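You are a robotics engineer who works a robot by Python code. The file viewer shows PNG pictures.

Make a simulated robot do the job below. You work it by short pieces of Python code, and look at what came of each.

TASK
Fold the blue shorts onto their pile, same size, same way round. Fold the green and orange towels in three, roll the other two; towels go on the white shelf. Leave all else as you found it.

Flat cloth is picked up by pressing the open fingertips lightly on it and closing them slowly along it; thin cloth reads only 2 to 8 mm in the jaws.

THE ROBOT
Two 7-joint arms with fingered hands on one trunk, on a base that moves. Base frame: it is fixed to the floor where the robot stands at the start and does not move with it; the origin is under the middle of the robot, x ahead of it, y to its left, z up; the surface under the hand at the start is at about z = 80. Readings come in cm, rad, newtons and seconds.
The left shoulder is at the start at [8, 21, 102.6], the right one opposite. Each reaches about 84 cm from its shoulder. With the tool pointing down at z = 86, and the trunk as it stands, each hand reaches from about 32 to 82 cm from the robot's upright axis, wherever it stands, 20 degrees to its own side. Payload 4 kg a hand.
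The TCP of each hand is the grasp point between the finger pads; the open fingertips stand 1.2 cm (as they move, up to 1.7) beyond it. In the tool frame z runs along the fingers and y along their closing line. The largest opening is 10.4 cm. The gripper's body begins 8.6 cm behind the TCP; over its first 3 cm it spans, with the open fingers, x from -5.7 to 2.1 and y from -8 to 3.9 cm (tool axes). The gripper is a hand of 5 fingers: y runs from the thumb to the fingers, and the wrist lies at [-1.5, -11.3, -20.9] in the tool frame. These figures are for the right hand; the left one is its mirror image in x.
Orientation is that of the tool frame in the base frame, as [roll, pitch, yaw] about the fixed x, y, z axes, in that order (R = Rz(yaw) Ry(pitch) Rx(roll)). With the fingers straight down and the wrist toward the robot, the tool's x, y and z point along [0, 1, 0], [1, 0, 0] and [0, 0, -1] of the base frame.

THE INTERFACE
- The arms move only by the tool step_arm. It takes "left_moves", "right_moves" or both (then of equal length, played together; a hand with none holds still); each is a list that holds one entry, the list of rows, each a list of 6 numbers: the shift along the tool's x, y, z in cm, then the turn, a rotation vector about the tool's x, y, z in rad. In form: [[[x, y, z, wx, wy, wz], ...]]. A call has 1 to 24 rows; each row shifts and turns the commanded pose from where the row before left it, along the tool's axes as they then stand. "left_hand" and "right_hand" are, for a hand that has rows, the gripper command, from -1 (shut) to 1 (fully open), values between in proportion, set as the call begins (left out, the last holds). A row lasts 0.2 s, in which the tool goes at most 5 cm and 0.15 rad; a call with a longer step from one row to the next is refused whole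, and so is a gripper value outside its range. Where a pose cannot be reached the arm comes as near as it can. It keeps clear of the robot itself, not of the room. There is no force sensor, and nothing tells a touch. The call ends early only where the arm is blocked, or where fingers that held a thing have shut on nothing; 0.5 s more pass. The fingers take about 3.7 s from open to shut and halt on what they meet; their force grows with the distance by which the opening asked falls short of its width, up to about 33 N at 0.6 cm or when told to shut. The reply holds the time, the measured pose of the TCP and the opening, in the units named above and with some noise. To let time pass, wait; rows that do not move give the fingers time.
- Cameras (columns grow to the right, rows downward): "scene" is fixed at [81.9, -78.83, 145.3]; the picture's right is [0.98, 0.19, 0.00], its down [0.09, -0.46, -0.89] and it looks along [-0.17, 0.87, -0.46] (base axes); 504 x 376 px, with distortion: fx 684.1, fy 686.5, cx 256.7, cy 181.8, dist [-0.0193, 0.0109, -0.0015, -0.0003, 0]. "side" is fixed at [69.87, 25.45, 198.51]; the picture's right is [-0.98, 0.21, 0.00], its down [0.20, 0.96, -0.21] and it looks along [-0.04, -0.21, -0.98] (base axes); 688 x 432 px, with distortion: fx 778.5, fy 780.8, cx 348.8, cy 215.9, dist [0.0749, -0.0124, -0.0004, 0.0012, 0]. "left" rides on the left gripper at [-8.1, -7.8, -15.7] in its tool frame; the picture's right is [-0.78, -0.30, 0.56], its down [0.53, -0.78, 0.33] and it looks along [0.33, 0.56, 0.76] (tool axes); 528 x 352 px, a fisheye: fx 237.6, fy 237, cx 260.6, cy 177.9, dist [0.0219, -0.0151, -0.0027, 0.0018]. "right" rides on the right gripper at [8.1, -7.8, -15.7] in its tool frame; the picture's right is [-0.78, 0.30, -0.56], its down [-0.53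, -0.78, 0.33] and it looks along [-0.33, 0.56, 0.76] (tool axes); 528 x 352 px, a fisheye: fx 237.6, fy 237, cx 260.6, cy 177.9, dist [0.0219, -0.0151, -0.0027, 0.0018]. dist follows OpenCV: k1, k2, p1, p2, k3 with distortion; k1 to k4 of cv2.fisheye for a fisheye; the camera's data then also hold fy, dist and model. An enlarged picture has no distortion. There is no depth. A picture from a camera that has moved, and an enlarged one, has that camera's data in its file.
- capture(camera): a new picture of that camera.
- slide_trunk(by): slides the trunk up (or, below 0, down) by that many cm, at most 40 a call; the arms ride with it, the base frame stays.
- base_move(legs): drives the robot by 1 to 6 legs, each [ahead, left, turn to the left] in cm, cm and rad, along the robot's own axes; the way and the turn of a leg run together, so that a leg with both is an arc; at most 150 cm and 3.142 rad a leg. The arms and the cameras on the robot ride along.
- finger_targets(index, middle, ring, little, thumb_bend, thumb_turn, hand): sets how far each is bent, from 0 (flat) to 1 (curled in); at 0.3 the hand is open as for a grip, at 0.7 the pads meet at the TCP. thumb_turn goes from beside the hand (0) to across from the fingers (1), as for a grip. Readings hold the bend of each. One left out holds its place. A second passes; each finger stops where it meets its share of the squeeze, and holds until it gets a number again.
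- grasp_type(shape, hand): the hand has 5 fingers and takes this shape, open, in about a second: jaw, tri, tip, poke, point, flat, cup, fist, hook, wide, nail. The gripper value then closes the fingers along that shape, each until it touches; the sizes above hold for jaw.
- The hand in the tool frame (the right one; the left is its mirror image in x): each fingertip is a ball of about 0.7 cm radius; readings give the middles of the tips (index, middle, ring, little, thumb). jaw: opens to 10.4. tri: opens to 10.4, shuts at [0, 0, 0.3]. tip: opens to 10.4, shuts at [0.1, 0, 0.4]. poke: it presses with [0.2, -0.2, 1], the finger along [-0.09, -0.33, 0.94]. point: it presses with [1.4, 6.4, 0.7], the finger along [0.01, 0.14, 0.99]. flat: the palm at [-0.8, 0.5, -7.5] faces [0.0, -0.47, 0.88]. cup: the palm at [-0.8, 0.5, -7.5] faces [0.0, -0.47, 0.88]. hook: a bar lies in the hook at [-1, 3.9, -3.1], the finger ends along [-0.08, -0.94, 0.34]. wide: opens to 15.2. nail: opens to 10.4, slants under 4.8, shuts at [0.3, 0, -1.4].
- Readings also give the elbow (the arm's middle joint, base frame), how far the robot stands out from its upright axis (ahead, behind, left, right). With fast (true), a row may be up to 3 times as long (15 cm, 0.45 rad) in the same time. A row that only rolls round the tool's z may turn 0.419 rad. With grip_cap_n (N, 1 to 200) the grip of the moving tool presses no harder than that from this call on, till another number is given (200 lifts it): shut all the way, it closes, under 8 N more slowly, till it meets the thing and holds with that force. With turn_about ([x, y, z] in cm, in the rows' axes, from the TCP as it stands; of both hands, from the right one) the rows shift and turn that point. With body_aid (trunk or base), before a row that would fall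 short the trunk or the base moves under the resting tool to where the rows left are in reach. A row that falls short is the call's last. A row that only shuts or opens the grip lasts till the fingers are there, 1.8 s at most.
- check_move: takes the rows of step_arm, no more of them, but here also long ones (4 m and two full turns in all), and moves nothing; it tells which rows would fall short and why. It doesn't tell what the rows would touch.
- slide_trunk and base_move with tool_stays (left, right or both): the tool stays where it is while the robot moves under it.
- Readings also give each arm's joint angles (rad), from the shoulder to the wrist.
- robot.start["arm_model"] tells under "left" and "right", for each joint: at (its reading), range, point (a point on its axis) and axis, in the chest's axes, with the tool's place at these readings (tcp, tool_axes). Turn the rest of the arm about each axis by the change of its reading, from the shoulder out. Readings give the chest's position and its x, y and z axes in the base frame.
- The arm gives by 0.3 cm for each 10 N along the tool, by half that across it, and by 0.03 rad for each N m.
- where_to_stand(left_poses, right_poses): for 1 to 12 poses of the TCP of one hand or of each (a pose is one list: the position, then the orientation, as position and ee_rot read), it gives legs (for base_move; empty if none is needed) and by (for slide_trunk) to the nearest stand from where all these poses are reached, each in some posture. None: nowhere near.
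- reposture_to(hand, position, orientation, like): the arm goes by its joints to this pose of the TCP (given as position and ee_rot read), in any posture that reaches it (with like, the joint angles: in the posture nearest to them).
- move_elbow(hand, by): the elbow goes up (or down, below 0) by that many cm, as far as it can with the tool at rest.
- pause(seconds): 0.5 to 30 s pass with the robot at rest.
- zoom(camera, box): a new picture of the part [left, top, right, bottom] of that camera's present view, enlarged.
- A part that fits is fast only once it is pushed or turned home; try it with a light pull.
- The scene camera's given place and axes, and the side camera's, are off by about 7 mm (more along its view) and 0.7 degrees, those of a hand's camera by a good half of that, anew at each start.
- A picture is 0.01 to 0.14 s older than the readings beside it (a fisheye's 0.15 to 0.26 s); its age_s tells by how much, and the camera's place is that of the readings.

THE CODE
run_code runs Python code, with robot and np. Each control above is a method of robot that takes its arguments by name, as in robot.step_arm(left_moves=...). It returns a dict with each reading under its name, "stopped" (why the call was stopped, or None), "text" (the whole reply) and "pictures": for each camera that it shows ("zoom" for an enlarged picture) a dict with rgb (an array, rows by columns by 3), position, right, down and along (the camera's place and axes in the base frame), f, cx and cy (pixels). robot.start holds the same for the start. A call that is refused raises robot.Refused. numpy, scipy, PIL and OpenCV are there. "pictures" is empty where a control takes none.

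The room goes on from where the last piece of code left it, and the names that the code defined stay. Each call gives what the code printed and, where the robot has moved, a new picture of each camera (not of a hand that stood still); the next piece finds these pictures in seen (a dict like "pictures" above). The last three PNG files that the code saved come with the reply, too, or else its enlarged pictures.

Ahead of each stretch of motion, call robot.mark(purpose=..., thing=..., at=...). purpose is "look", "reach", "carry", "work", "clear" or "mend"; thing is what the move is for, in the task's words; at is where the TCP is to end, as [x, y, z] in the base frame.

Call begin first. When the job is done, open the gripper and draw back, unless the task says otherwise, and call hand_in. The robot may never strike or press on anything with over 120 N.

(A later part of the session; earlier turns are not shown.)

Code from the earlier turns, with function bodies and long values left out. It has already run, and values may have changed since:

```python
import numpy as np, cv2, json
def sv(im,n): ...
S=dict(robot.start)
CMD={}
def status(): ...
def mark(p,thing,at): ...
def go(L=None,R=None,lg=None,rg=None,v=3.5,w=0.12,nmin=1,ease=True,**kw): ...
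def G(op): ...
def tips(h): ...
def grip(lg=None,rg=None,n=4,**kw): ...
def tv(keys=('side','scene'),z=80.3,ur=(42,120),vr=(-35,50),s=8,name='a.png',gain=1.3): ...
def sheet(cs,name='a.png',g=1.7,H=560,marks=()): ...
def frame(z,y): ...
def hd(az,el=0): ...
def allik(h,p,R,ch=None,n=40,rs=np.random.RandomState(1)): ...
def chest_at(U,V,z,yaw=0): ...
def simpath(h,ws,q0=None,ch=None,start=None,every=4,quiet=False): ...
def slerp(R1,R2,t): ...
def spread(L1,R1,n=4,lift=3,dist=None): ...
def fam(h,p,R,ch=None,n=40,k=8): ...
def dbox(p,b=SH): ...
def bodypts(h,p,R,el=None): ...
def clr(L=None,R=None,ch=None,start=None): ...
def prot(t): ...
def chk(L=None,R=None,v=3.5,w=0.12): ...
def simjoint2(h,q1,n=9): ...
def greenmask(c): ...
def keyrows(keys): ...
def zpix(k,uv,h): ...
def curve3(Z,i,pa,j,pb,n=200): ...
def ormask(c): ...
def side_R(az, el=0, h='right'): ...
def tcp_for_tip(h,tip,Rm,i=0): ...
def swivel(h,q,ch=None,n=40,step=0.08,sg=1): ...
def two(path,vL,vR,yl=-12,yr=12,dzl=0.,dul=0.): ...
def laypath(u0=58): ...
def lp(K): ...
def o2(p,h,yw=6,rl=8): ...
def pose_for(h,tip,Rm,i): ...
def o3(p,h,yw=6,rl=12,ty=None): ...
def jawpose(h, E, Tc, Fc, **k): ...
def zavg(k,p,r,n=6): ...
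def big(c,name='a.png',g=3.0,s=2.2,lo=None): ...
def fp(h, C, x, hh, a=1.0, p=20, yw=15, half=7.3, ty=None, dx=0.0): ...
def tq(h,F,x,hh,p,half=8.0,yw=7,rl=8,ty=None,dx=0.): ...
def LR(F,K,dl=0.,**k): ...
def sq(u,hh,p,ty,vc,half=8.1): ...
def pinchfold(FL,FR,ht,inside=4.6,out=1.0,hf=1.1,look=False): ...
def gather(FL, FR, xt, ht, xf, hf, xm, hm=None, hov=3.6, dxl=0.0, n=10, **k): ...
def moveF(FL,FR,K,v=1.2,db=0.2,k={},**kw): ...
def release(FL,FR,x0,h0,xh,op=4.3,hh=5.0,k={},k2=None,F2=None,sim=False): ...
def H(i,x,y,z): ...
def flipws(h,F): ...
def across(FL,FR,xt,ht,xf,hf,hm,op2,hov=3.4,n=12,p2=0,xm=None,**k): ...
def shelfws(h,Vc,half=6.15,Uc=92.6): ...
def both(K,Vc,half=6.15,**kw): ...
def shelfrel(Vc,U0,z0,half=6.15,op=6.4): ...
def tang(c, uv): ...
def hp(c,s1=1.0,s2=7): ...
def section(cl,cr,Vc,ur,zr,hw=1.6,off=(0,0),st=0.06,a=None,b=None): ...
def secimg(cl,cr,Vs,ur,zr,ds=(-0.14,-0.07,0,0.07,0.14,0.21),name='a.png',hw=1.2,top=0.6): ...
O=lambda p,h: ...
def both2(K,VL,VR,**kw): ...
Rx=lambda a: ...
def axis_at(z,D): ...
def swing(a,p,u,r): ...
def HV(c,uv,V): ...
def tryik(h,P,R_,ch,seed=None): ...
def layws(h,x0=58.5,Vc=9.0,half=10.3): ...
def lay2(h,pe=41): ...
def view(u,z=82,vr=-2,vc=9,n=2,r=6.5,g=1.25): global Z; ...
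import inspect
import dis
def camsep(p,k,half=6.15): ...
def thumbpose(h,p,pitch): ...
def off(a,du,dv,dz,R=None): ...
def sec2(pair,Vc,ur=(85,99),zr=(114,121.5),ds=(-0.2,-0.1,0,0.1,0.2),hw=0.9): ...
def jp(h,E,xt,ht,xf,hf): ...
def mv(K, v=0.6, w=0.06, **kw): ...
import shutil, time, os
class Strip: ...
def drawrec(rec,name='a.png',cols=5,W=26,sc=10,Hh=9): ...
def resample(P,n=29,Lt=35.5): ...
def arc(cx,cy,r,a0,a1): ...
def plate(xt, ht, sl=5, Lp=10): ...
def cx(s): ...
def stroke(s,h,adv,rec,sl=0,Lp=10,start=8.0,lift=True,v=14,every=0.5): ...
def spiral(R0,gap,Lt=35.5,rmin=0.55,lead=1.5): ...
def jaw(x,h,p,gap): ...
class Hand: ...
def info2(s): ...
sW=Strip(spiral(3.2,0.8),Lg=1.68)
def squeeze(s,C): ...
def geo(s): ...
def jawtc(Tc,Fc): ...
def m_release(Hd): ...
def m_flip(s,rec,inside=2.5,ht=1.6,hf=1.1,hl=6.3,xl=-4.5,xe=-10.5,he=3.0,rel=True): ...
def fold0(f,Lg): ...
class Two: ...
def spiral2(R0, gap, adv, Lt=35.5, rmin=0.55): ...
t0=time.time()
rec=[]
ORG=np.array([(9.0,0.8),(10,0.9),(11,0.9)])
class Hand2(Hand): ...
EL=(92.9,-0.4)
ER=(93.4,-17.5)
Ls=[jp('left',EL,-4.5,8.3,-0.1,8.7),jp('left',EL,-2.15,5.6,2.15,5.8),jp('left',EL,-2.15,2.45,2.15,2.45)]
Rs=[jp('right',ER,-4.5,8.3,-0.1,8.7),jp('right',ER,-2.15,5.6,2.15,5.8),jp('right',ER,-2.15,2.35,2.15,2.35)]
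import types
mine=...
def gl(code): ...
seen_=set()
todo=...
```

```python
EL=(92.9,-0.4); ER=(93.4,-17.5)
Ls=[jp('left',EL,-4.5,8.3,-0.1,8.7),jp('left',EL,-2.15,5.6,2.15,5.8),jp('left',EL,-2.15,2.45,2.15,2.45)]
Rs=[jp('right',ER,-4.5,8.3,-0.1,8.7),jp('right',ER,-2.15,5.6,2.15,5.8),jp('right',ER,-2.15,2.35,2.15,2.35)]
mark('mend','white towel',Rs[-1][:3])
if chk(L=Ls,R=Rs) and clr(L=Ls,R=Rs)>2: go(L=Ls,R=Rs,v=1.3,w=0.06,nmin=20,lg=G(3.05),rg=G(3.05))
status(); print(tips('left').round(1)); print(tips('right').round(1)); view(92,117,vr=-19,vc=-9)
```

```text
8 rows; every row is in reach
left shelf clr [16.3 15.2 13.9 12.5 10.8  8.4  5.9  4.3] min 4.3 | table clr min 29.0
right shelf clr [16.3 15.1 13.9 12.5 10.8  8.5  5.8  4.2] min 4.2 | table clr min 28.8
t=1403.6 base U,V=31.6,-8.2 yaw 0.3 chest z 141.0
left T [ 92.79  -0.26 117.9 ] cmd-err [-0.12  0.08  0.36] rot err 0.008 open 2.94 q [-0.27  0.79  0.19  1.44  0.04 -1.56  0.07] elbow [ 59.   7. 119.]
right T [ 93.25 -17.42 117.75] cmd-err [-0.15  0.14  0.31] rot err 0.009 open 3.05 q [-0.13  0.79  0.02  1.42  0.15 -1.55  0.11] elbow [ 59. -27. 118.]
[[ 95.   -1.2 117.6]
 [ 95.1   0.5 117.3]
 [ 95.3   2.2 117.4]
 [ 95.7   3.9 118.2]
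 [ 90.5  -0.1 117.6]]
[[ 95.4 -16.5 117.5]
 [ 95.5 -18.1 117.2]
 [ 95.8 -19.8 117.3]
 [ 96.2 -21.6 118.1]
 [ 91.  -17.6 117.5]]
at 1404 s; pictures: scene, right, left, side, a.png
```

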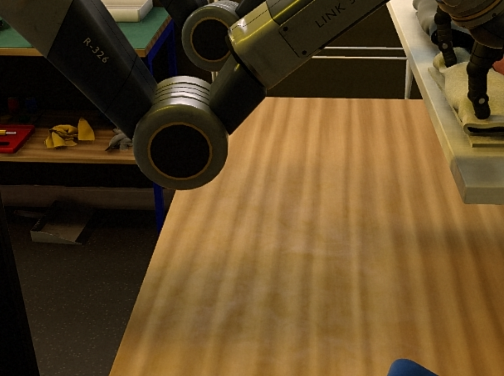

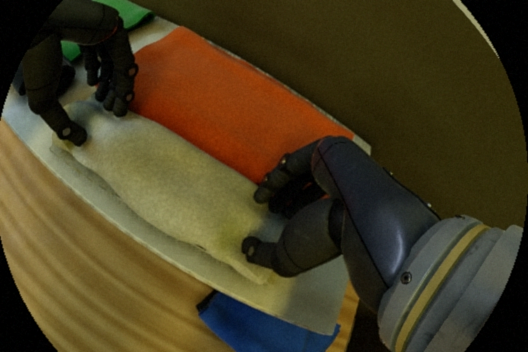

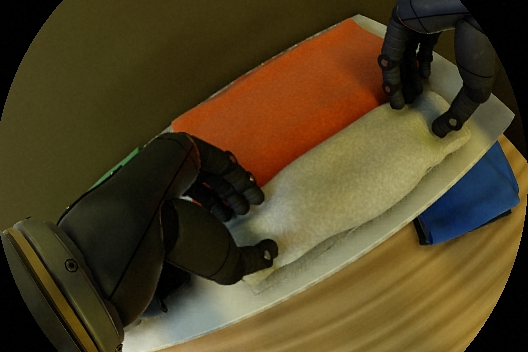

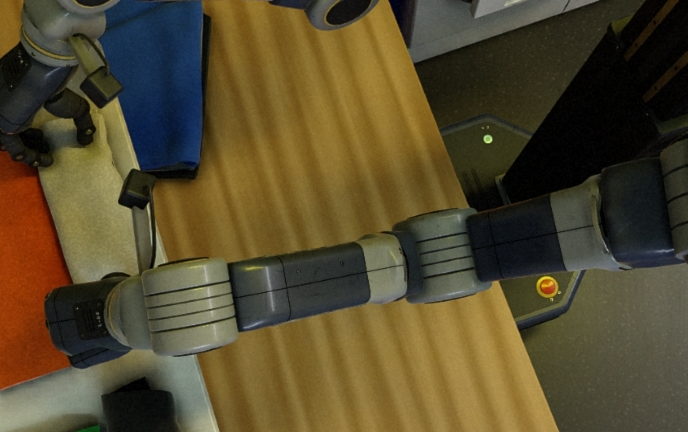

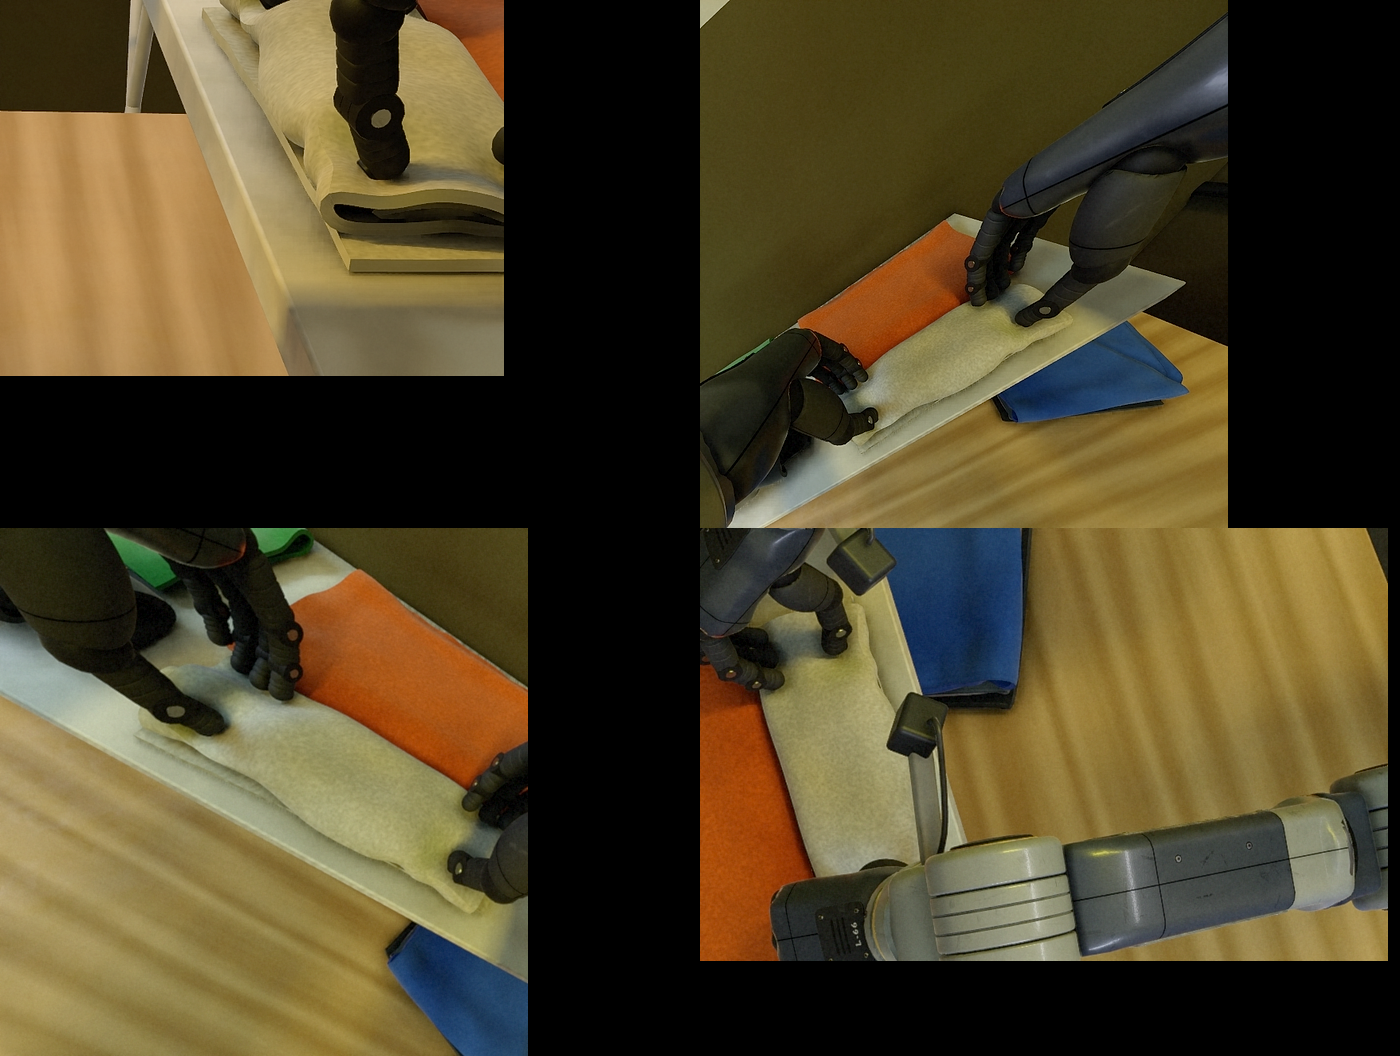

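```python
Ls=[jp('left',EL,-2.15,3.05,2.15,3.1)]; Rs=[jp('right',ER,-2.15,2.8,2.15,2.85)]
go(L=Ls,R=Rs,v=0.5,nmin=3,ease=False,lg=-1,rg=-1,grip_cap_n=20)
grip(lg=-1,rg=-1,n=3,grip_cap_n=20); print(S['left_opening'],S['right_opening'])
mv([(0.1,119.3,4,0.15),(0.7,120.9,9,0.3)])
status(); view(92.5,118,vr=-19,vc=-9)
```

```text
0.0 0.0
3 rows; every row is in reach
left shelf clr [6.1 7.2 8.2] min 6.1 | table clr min 32.5
right shelf clr [6.  7.1 8.1] min 6.0 | table clr min 32.4
t=1407.6 base U,V=31.6,-8.2 yaw 0.3 chest z 141.0
left T [ 93.54  -0.12 120.93] cmd-err [-0.06 -0.02  0.03] rot err 0.006 open 0.0 q [-0.28  0.76  0.19  1.55  0.03 -1.49  0.08] elbow [ 58.   7. 118.]
right T [ 94.01 -17.61 120.84] cmd-err [-0.09  0.19  0.04] rot err 0.004 open 0.0 q [-0.13  0.76  0.03  1.54  0.13 -1.48  0.13] elbow [ 59. -27. 118.]
at 1408 s; pictures: scene, right, left, side, a.png
```

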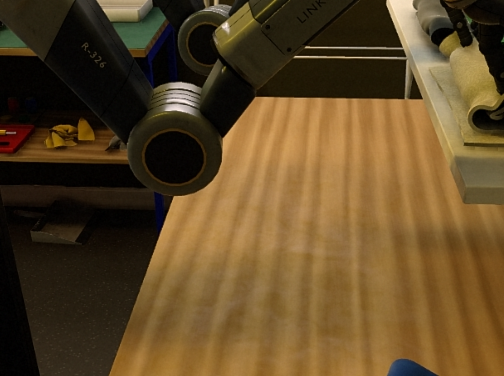

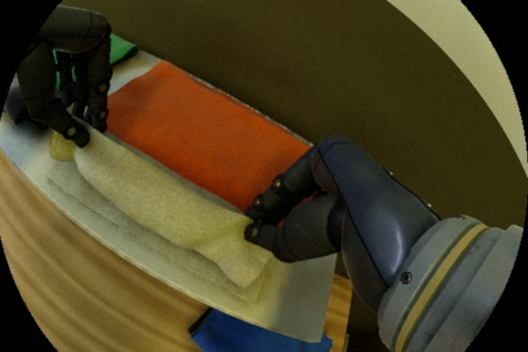

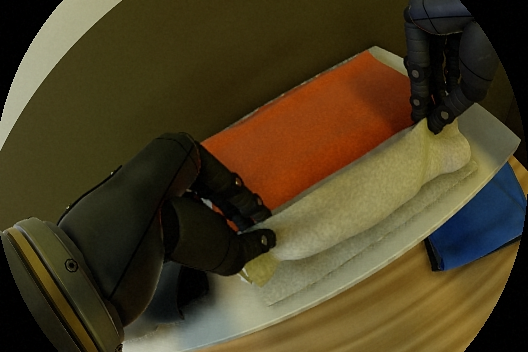

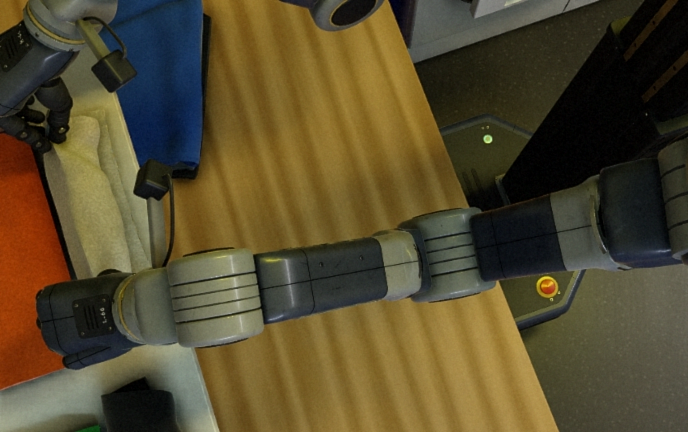

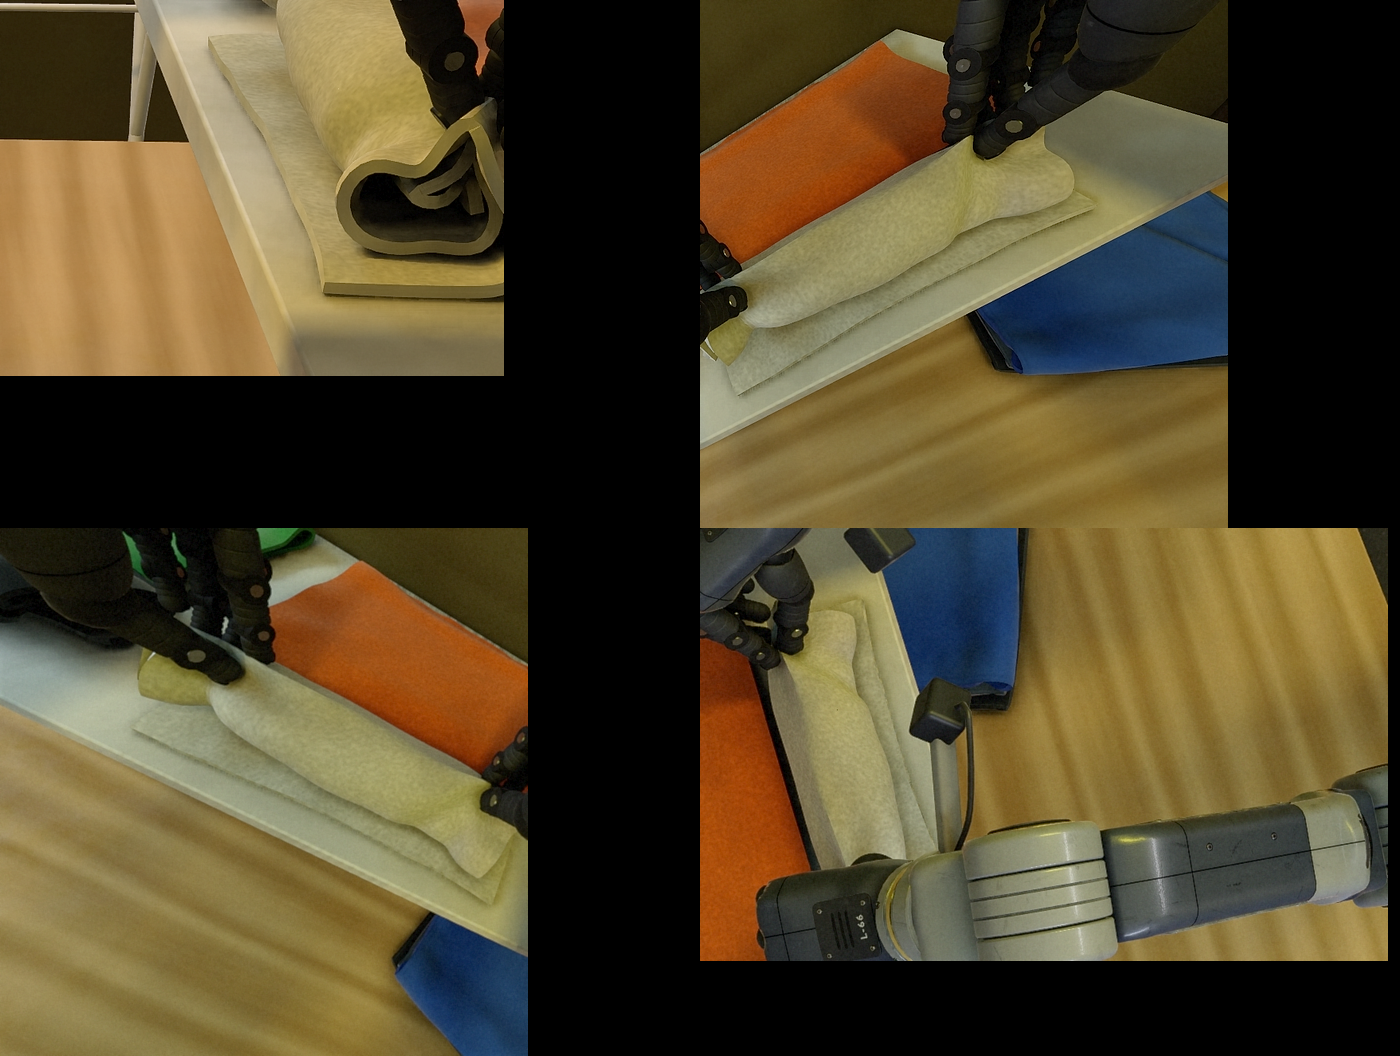

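```python
mv([(1.6,122.2,14,0.4),(2.5,122.4,18,0.4)],v=0.7)
status(); view(93,118,vr=-19,vc=-9)
```

```text
3 rows; every row is in reach
left shelf clr [9.3 9.7 9.5] min 9.3 | table clr min 31.6
right shelf clr [9.2 9.6 9.4] min 9.2 | table clr min 31.5
t=1409.3 base U,V=31.6,-8.2 yaw 0.3 chest z 141.0
left T [ 95.31  -0.   122.37] cmd-err [-0.09 -0.   -0.03] rot err 0.009 open 0.0 q [-0.29  0.71  0.19  1.59  0.03 -1.32  0.09] elbow [ 57.   7. 117.]
right T [ 95.77 -17.62 122.28] cmd-err [-0.13  0.28 -0.02] rot err 0.006 open 0.0 q [-0.14  0.71  0.02  1.58  0.1  -1.32  0.14] elbow [ 58. -27. 117.]
at 1409 s; pictures: scene, right, left, side, a.png
```

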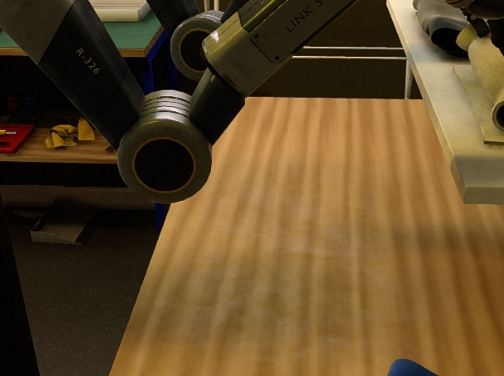

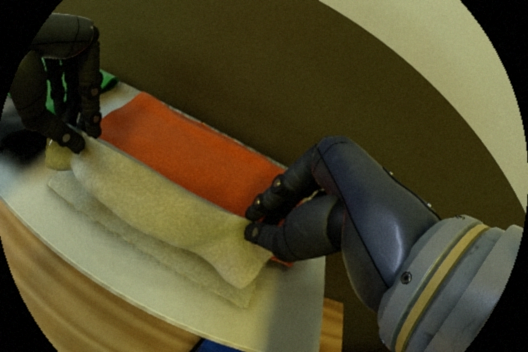

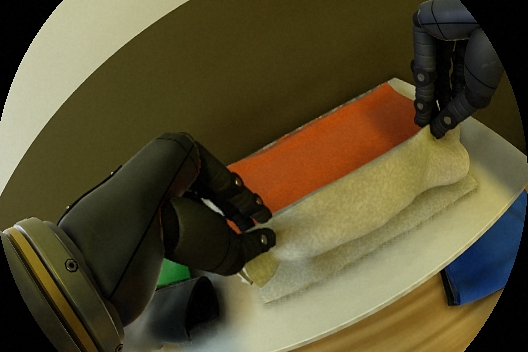

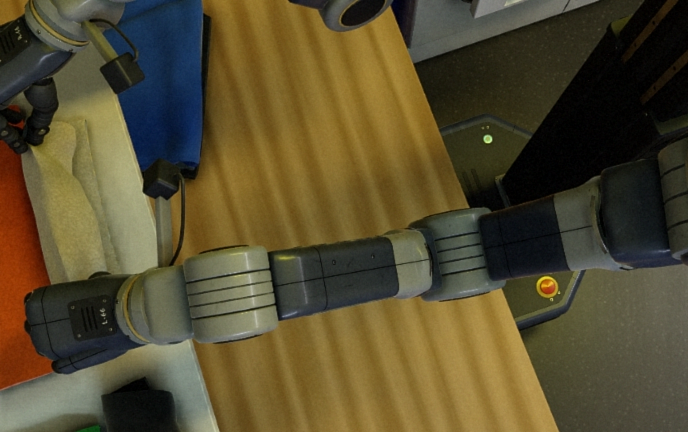

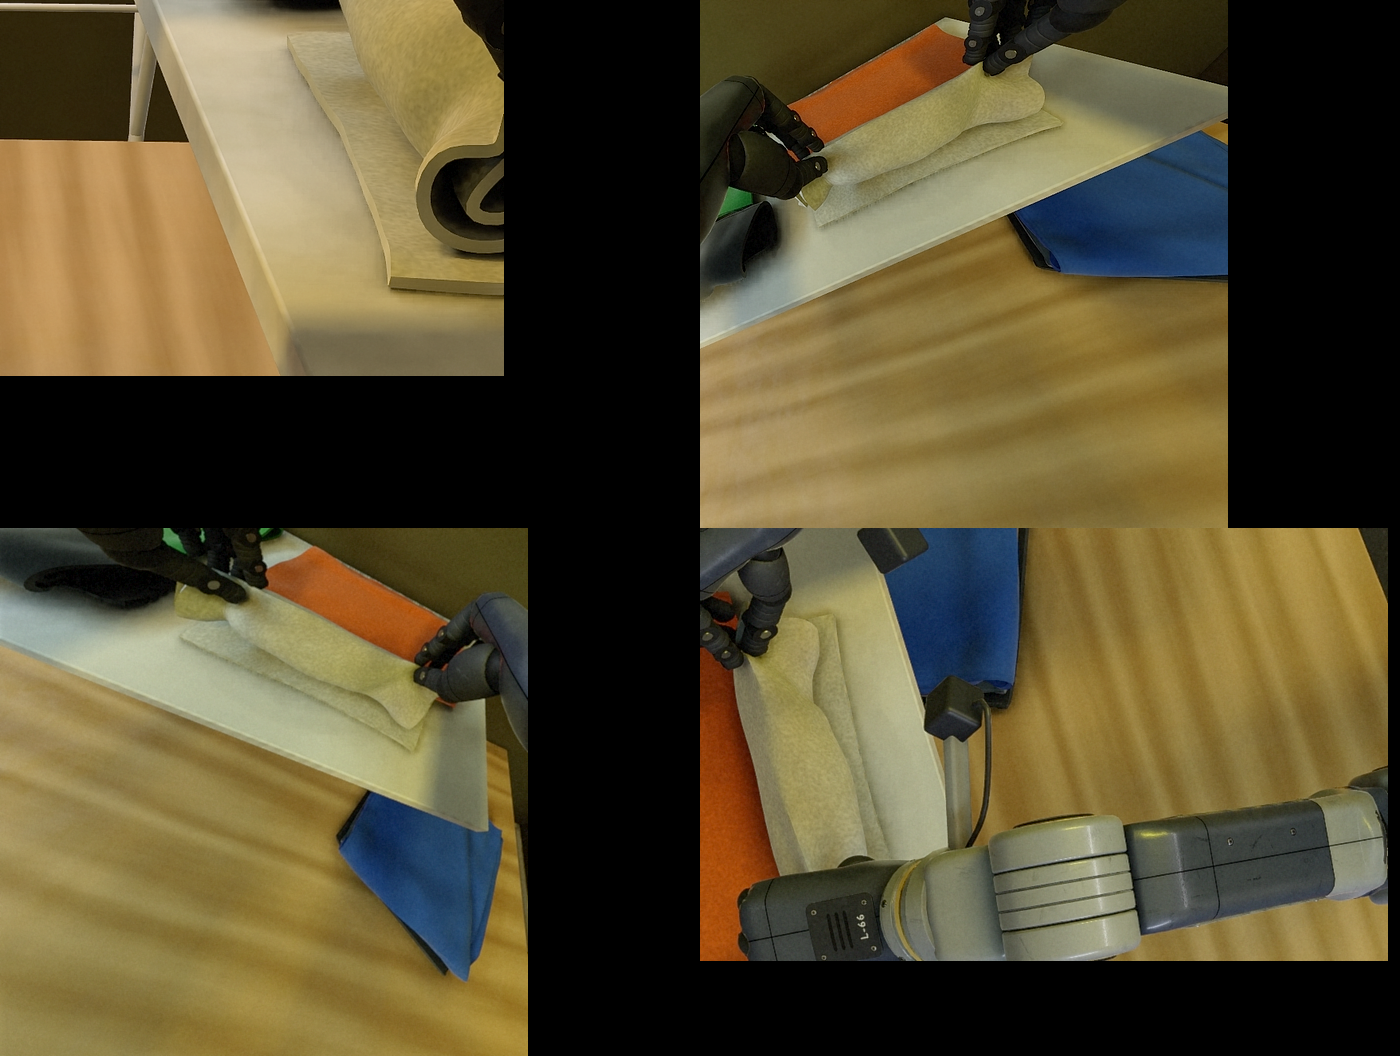

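```python
mv([(1.9,121.3,22,0.4),(0.3,120.7,27,0.4),(-1.9,119.9,33,0.4),(-3.6,118.9,39,0.4),(-4.1,118.3,41,0.4)],v=0.9,w=0.07)
status(); print(tips('left').round(1)); print(tips('right').round(1)); view(91,117.5,vr=-19,vc=-9)
```

```text
5 rows; every row is in reach
left shelf clr [8.4 7.1 6.  5.4 5.1] min 5.1 | table clr min 25.5
right shelf clr [8.3 7.  5.7 5.1 4.7] min 4.7 | table clr min 25.5
t=1411.9 base U,V=31.6,-8.2 yaw 0.3 chest z 141.0
left T [ 88.66  -0.05 118.58] cmd-err [-0.14 -0.05  0.28] rot err 0.008 open 0.0 q [-0.43  0.14  0.18  1.91 -0.15 -0.67  0.33] elbow [ 41.  12. 111.]
right T [ 89.12 -17.6  118.29] cmd-err [-0.18  0.3   0.09] rot err 0.007 open 0.0 q [-0.22  0.14  0.01  1.9  -0.09 -0.67  0.3 ] elbow [ 42. -29. 111.]
[[ 89.3  -0.7 118.7]
 [ 89.6   1.  118.3]
 [ 89.1   2.6 117.9]
 [ 88.5   4.3 118.7]
 [ 87.9  -0.4 117.6]]
[[ 89.6 -16.8 118.3]
 [ 89.9 -18.5 117.9]
 [ 89.5 -20.2 117.6]
 [ 89.  -22.1 118.4]
 [ 88.6 -17.4 117.4]]
at 1412 s; pictures: scene, right, left, side, a.png
```

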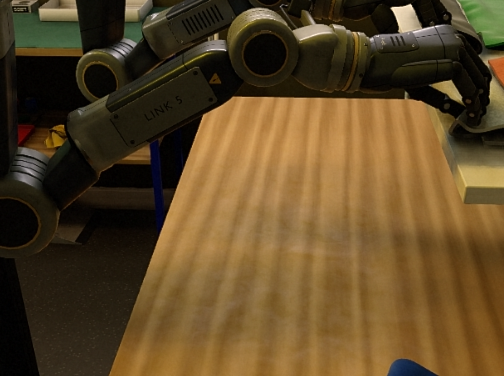

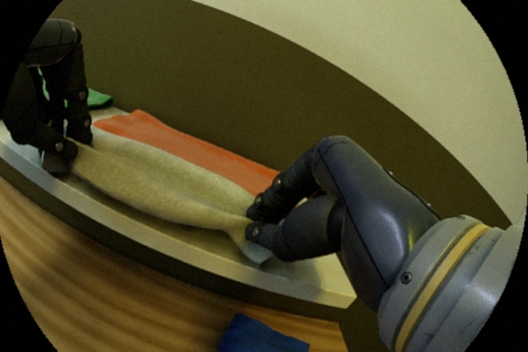

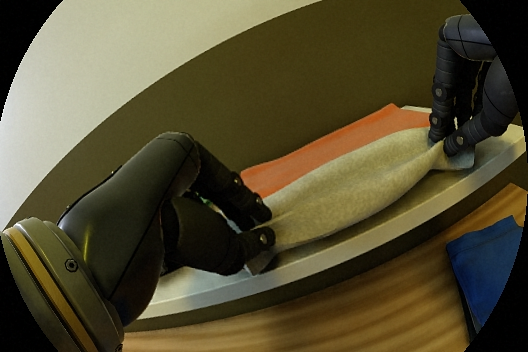

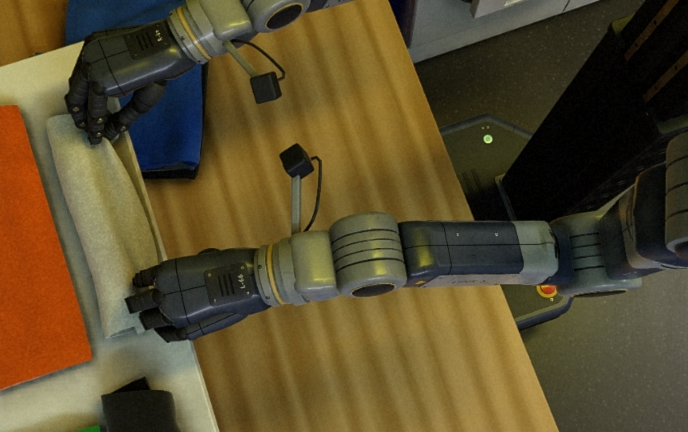

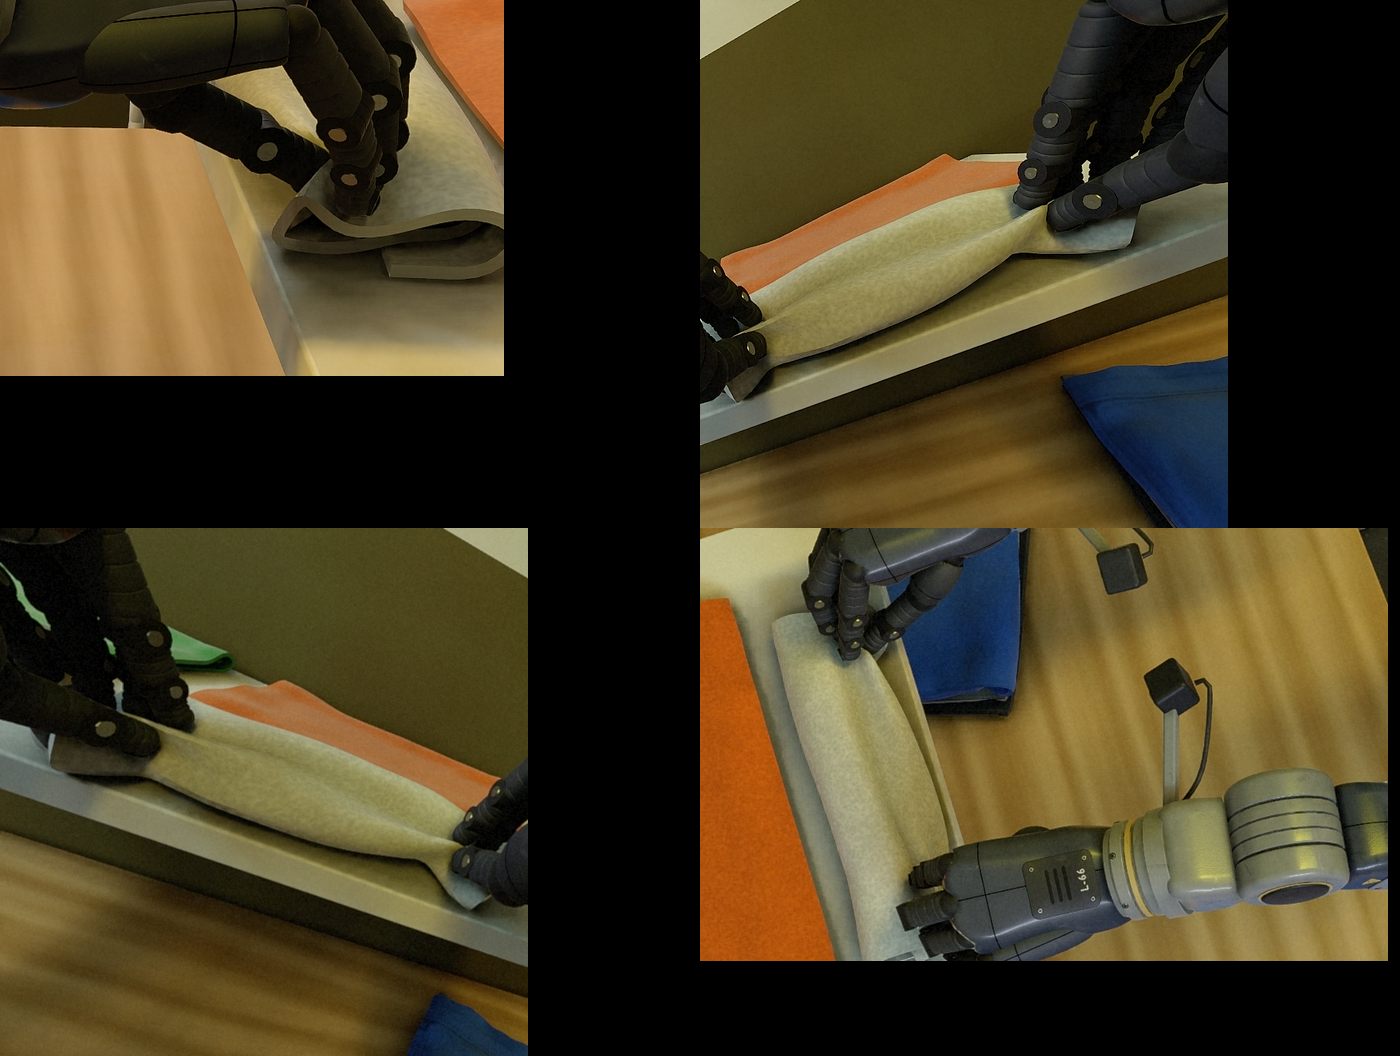

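```python
mv([(-2.4,118.45,41,0.4)],v=0.5,w=0.07)
status(); print(tips('left').round(1)); print(tips('right').round(1)); view(91.5,117.5,vr=-19,vc=-9)
```

```text
2 rows; every row is in reach
left shelf clr [4.6 4.2] min 4.2 | table clr min 25.6
right shelf clr [4.2 3.8] min 3.8 | table clr min 25.6
t=1413.4 base U,V=31.6,-8.2 yaw 0.3 chest z 141.0
left T [ 90.32  -0.01 118.71] cmd-err [-0.18 -0.01  0.26] rot err 0.005 open 0.0 q [-0.41  0.19  0.18  1.85 -0.13 -0.68  0.29] elbow [ 43.  11. 111.]
right T [ 90.84 -17.58 118.45] cmd-err [-0.16  0.32  0.1 ] rot err 0.007 open 0.0 q [-0.21  0.19  0.01  1.84 -0.07 -0.67  0.28] elbow [ 43. -28. 111.]
[[ 90.9  -0.6 118.8]
 [ 91.2   1.1 118.4]
 [ 90.7   2.7 118. ]
 [ 90.1   4.3 118.9]
 [ 89.5  -0.4 117.7]]
[[ 91.4 -16.8 118.4]
 [ 91.6 -18.5 118. ]
 [ 91.2 -20.2 117.8]
 [ 90.7 -22.1 118.6]
 [ 90.3 -17.4 117.5]]
at 1413 s; pictures: scene, right, left, side, a.png
```

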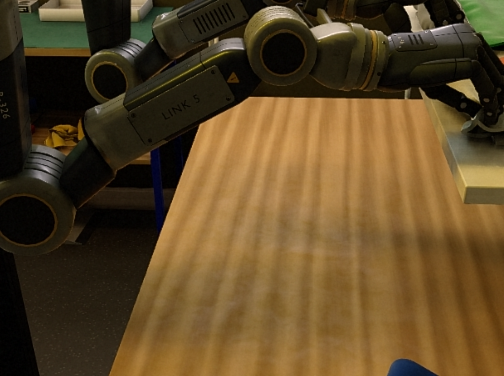

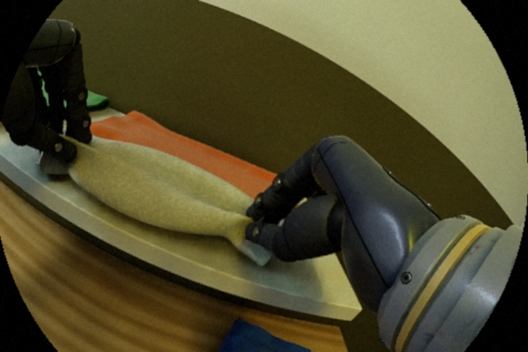

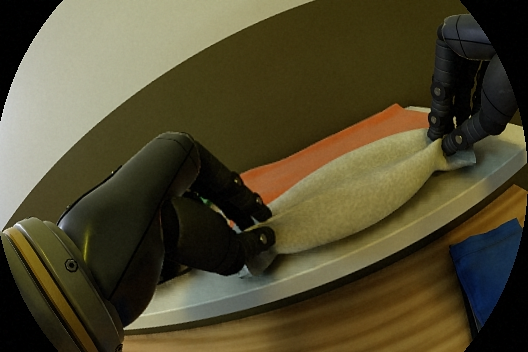

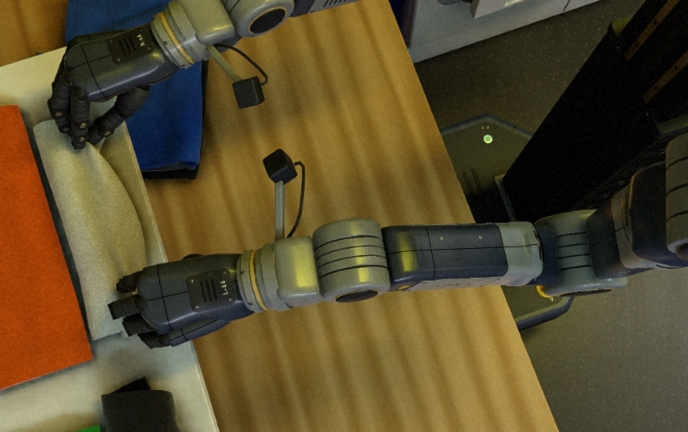

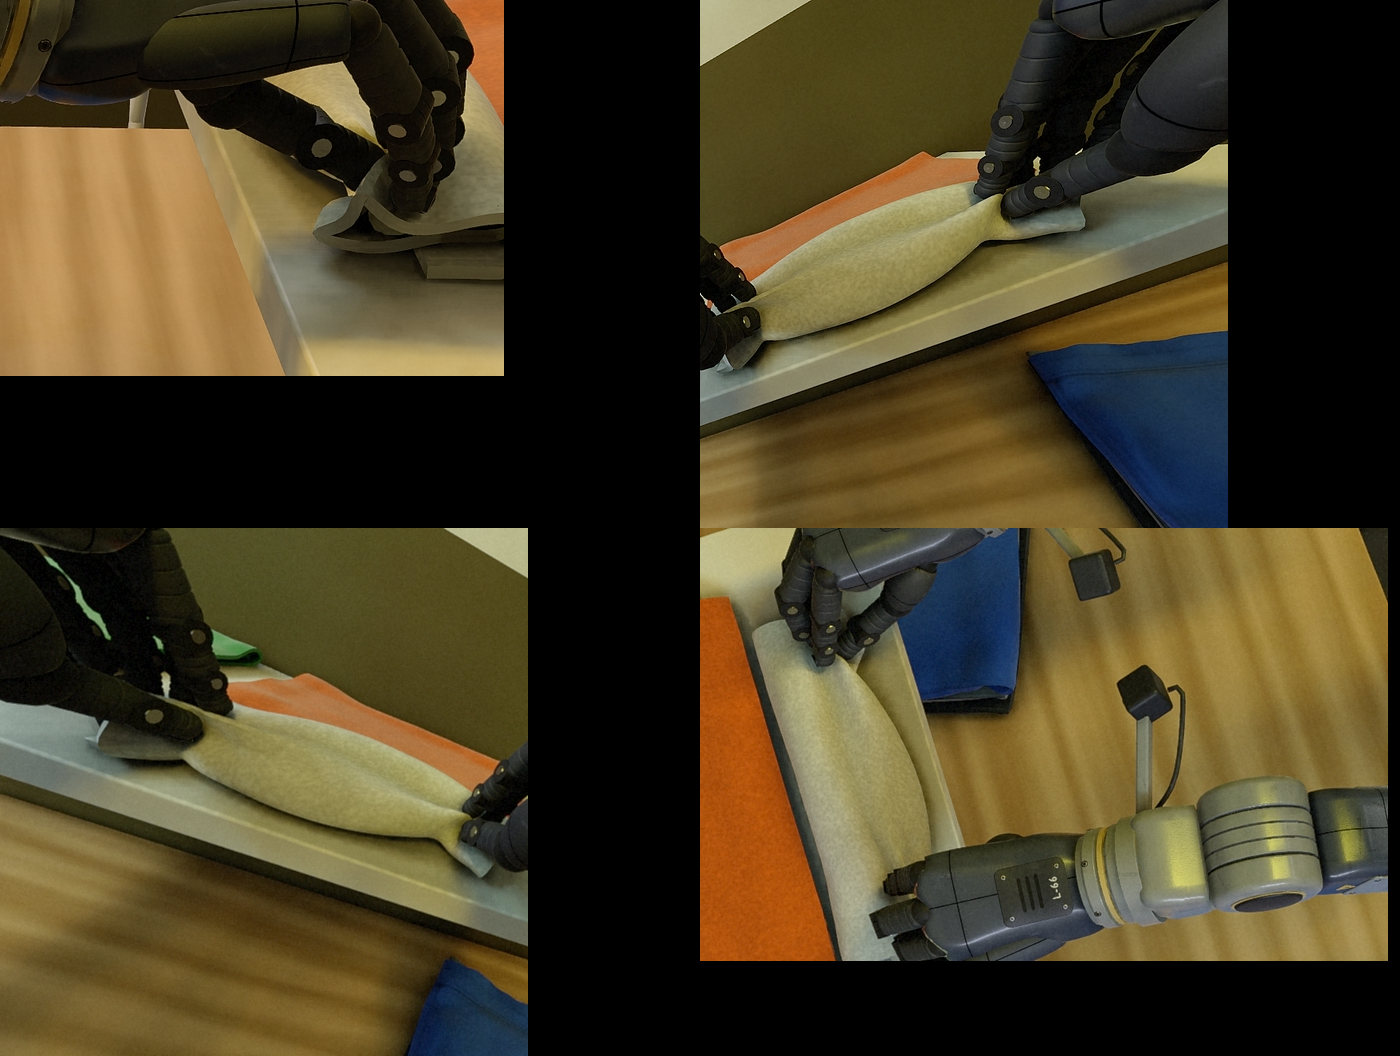

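```python
E2L=(90.5,0.0); E2R=(91.0,-17.9)
mark('clear','white towel',(77,-20,128))
Ls=[jp('left',E2L,-2.2,3.4,0.9,5.6)]; Rs=[jp('right',E2R,-2.2,3.2,0.9,5.4)]
if chk(L=Ls,R=Rs) and clr(L=Ls,R=Rs)>2:
    go(L=Ls,R=Rs,nmin=5,ease=False,lg=G(2.6),rg=G(2.6))
    Ls=[jp('left',E2L,-4.4,5.2,0.4,8.2),jp('left',E2L,-9,9.0,-2.5,12.2),(77,2,128,O(22,'left'))]
    Rs=[jp('right',E2R,-4.4,5.1,0.4,8.1),jp('right',E2R,-9,9.0,-2.5,12.2),(77,-20,128,O(22,'right'))]
    if chk(L=Ls,R=Rs) and clr(L=Ls,R=Rs)>2: go(L=Ls,R=Rs,v=1.4,w=0.07,nmin=15,lg=1,rg=1)
status(); view(92,117,vr=-19,vc=-9)
```

```text
3 rows; every row is in reach
left shelf clr [4.8 5.4 5.9] min 4.8 | table clr min 25.8
right shelf clr [4.4 5.  5.5] min 4.4 | table clr min 25.8
7 rows; every row is in reach
left shelf clr [ 7.4 10.1 12.9 14.4 15.8 16.9 17.4] min 7.4 | table clr min 26.2
right shelf clr [ 7.   9.8 12.9 14.3 15.7 16.8 17.4] min 7.0 | table clr min 26.2
t=1418.3 base U,V=31.6,-8.2 yaw 0.3 chest z 141.0
left T [ 76.9    2.11 128.  ] cmd-err [-0.1   0.11  0.  ] rot err 0.005 open 10.11 q [-0.36  0.48  0.23  2.34  0.07 -1.77  0.12] elbow [ 51.   8. 114.]
right T [ 76.87 -19.92 127.95] cmd-err [-0.13  0.08 -0.05] rot err 0.006 open 9.88 q [-0.13  0.47  0.06  2.35  0.17 -1.77  0.17] elbow [ 51. -28. 113.]
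at 1418 s; pictures: scene, right, left, side, a.png
```

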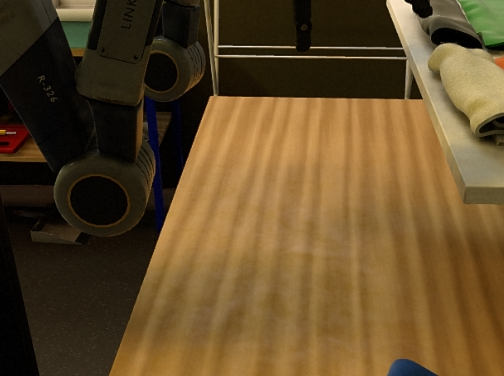

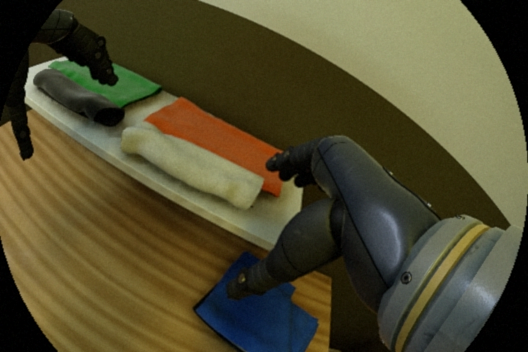

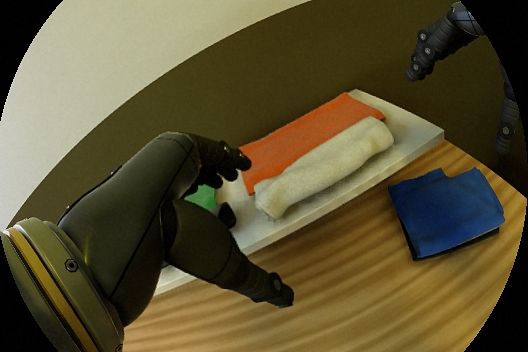

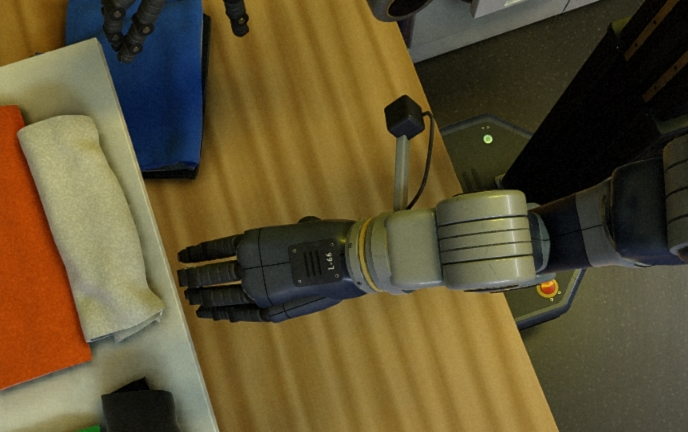

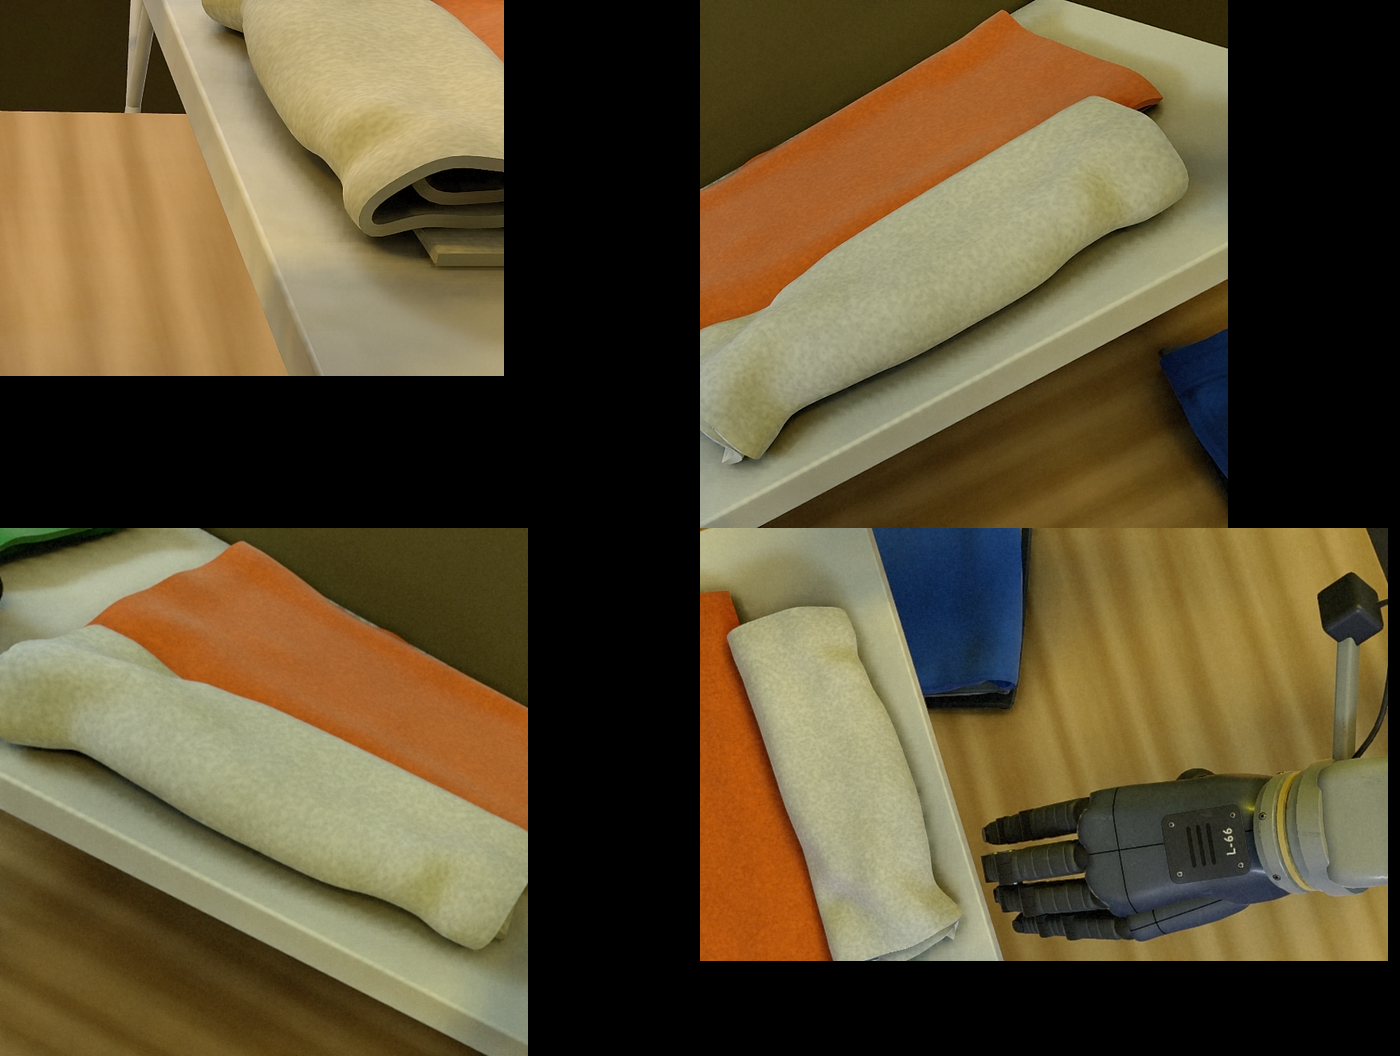

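```python
PP={}
for nm,v in (('L',-0.5),('M',-9),('R',-18)):
    PP[nm]=(zavg('left',(92,v,117),8,2),zavg('right',(92,v,117),8,2))
ims=[sec2(PP[k],v,ur=(86,100),ds=(-0.1,0,0.1)) for k,v in (('L',1.7),('L',-0.8),('L',-3.5),('M',-6.5),('M',-9),('M',-12),('R',-15),('R',-17.5),('R',-19.5))]
sv(np.vstack([np.hstack(ims[i:i+3]) for i in (0,3,6)]),'a.png')
zsd=zavg('side',(98,-5,116),24,2)
tv([zsd],z=117,ur=(82,112),vr=(-30,22),s=22,gain=1.2,name='b.png')
a=zavg('side',(92.5,3.5,116.5),4.2,3); b=zavg('scene',(90.5,-20.5,116.5),3.2,3)
Z=[a,b]; sheet(Z,g=1.5,name='c.png') if 'name' in inspect.signature(sheet).parameters else None
```

```text
1.7 [0.62, 0.91, 0.45]
-0.8 [0.7, 0.92, 0.53]
-3.5 [0.82, 0.95, 0.7]
-6.5 [0.78, 0.96, 0.62]
-9 [0.83, 0.96, 0.41]
-12 [0.82, 0.96, 0.59]
-15 [0.76, 0.94, 0.64]
-17.5 [0.72, 0.95, 0.44]
-19.5 [0.71, 0.95, 0.43]
at 1418 s; pictures: a.png, b.png, c.png
```

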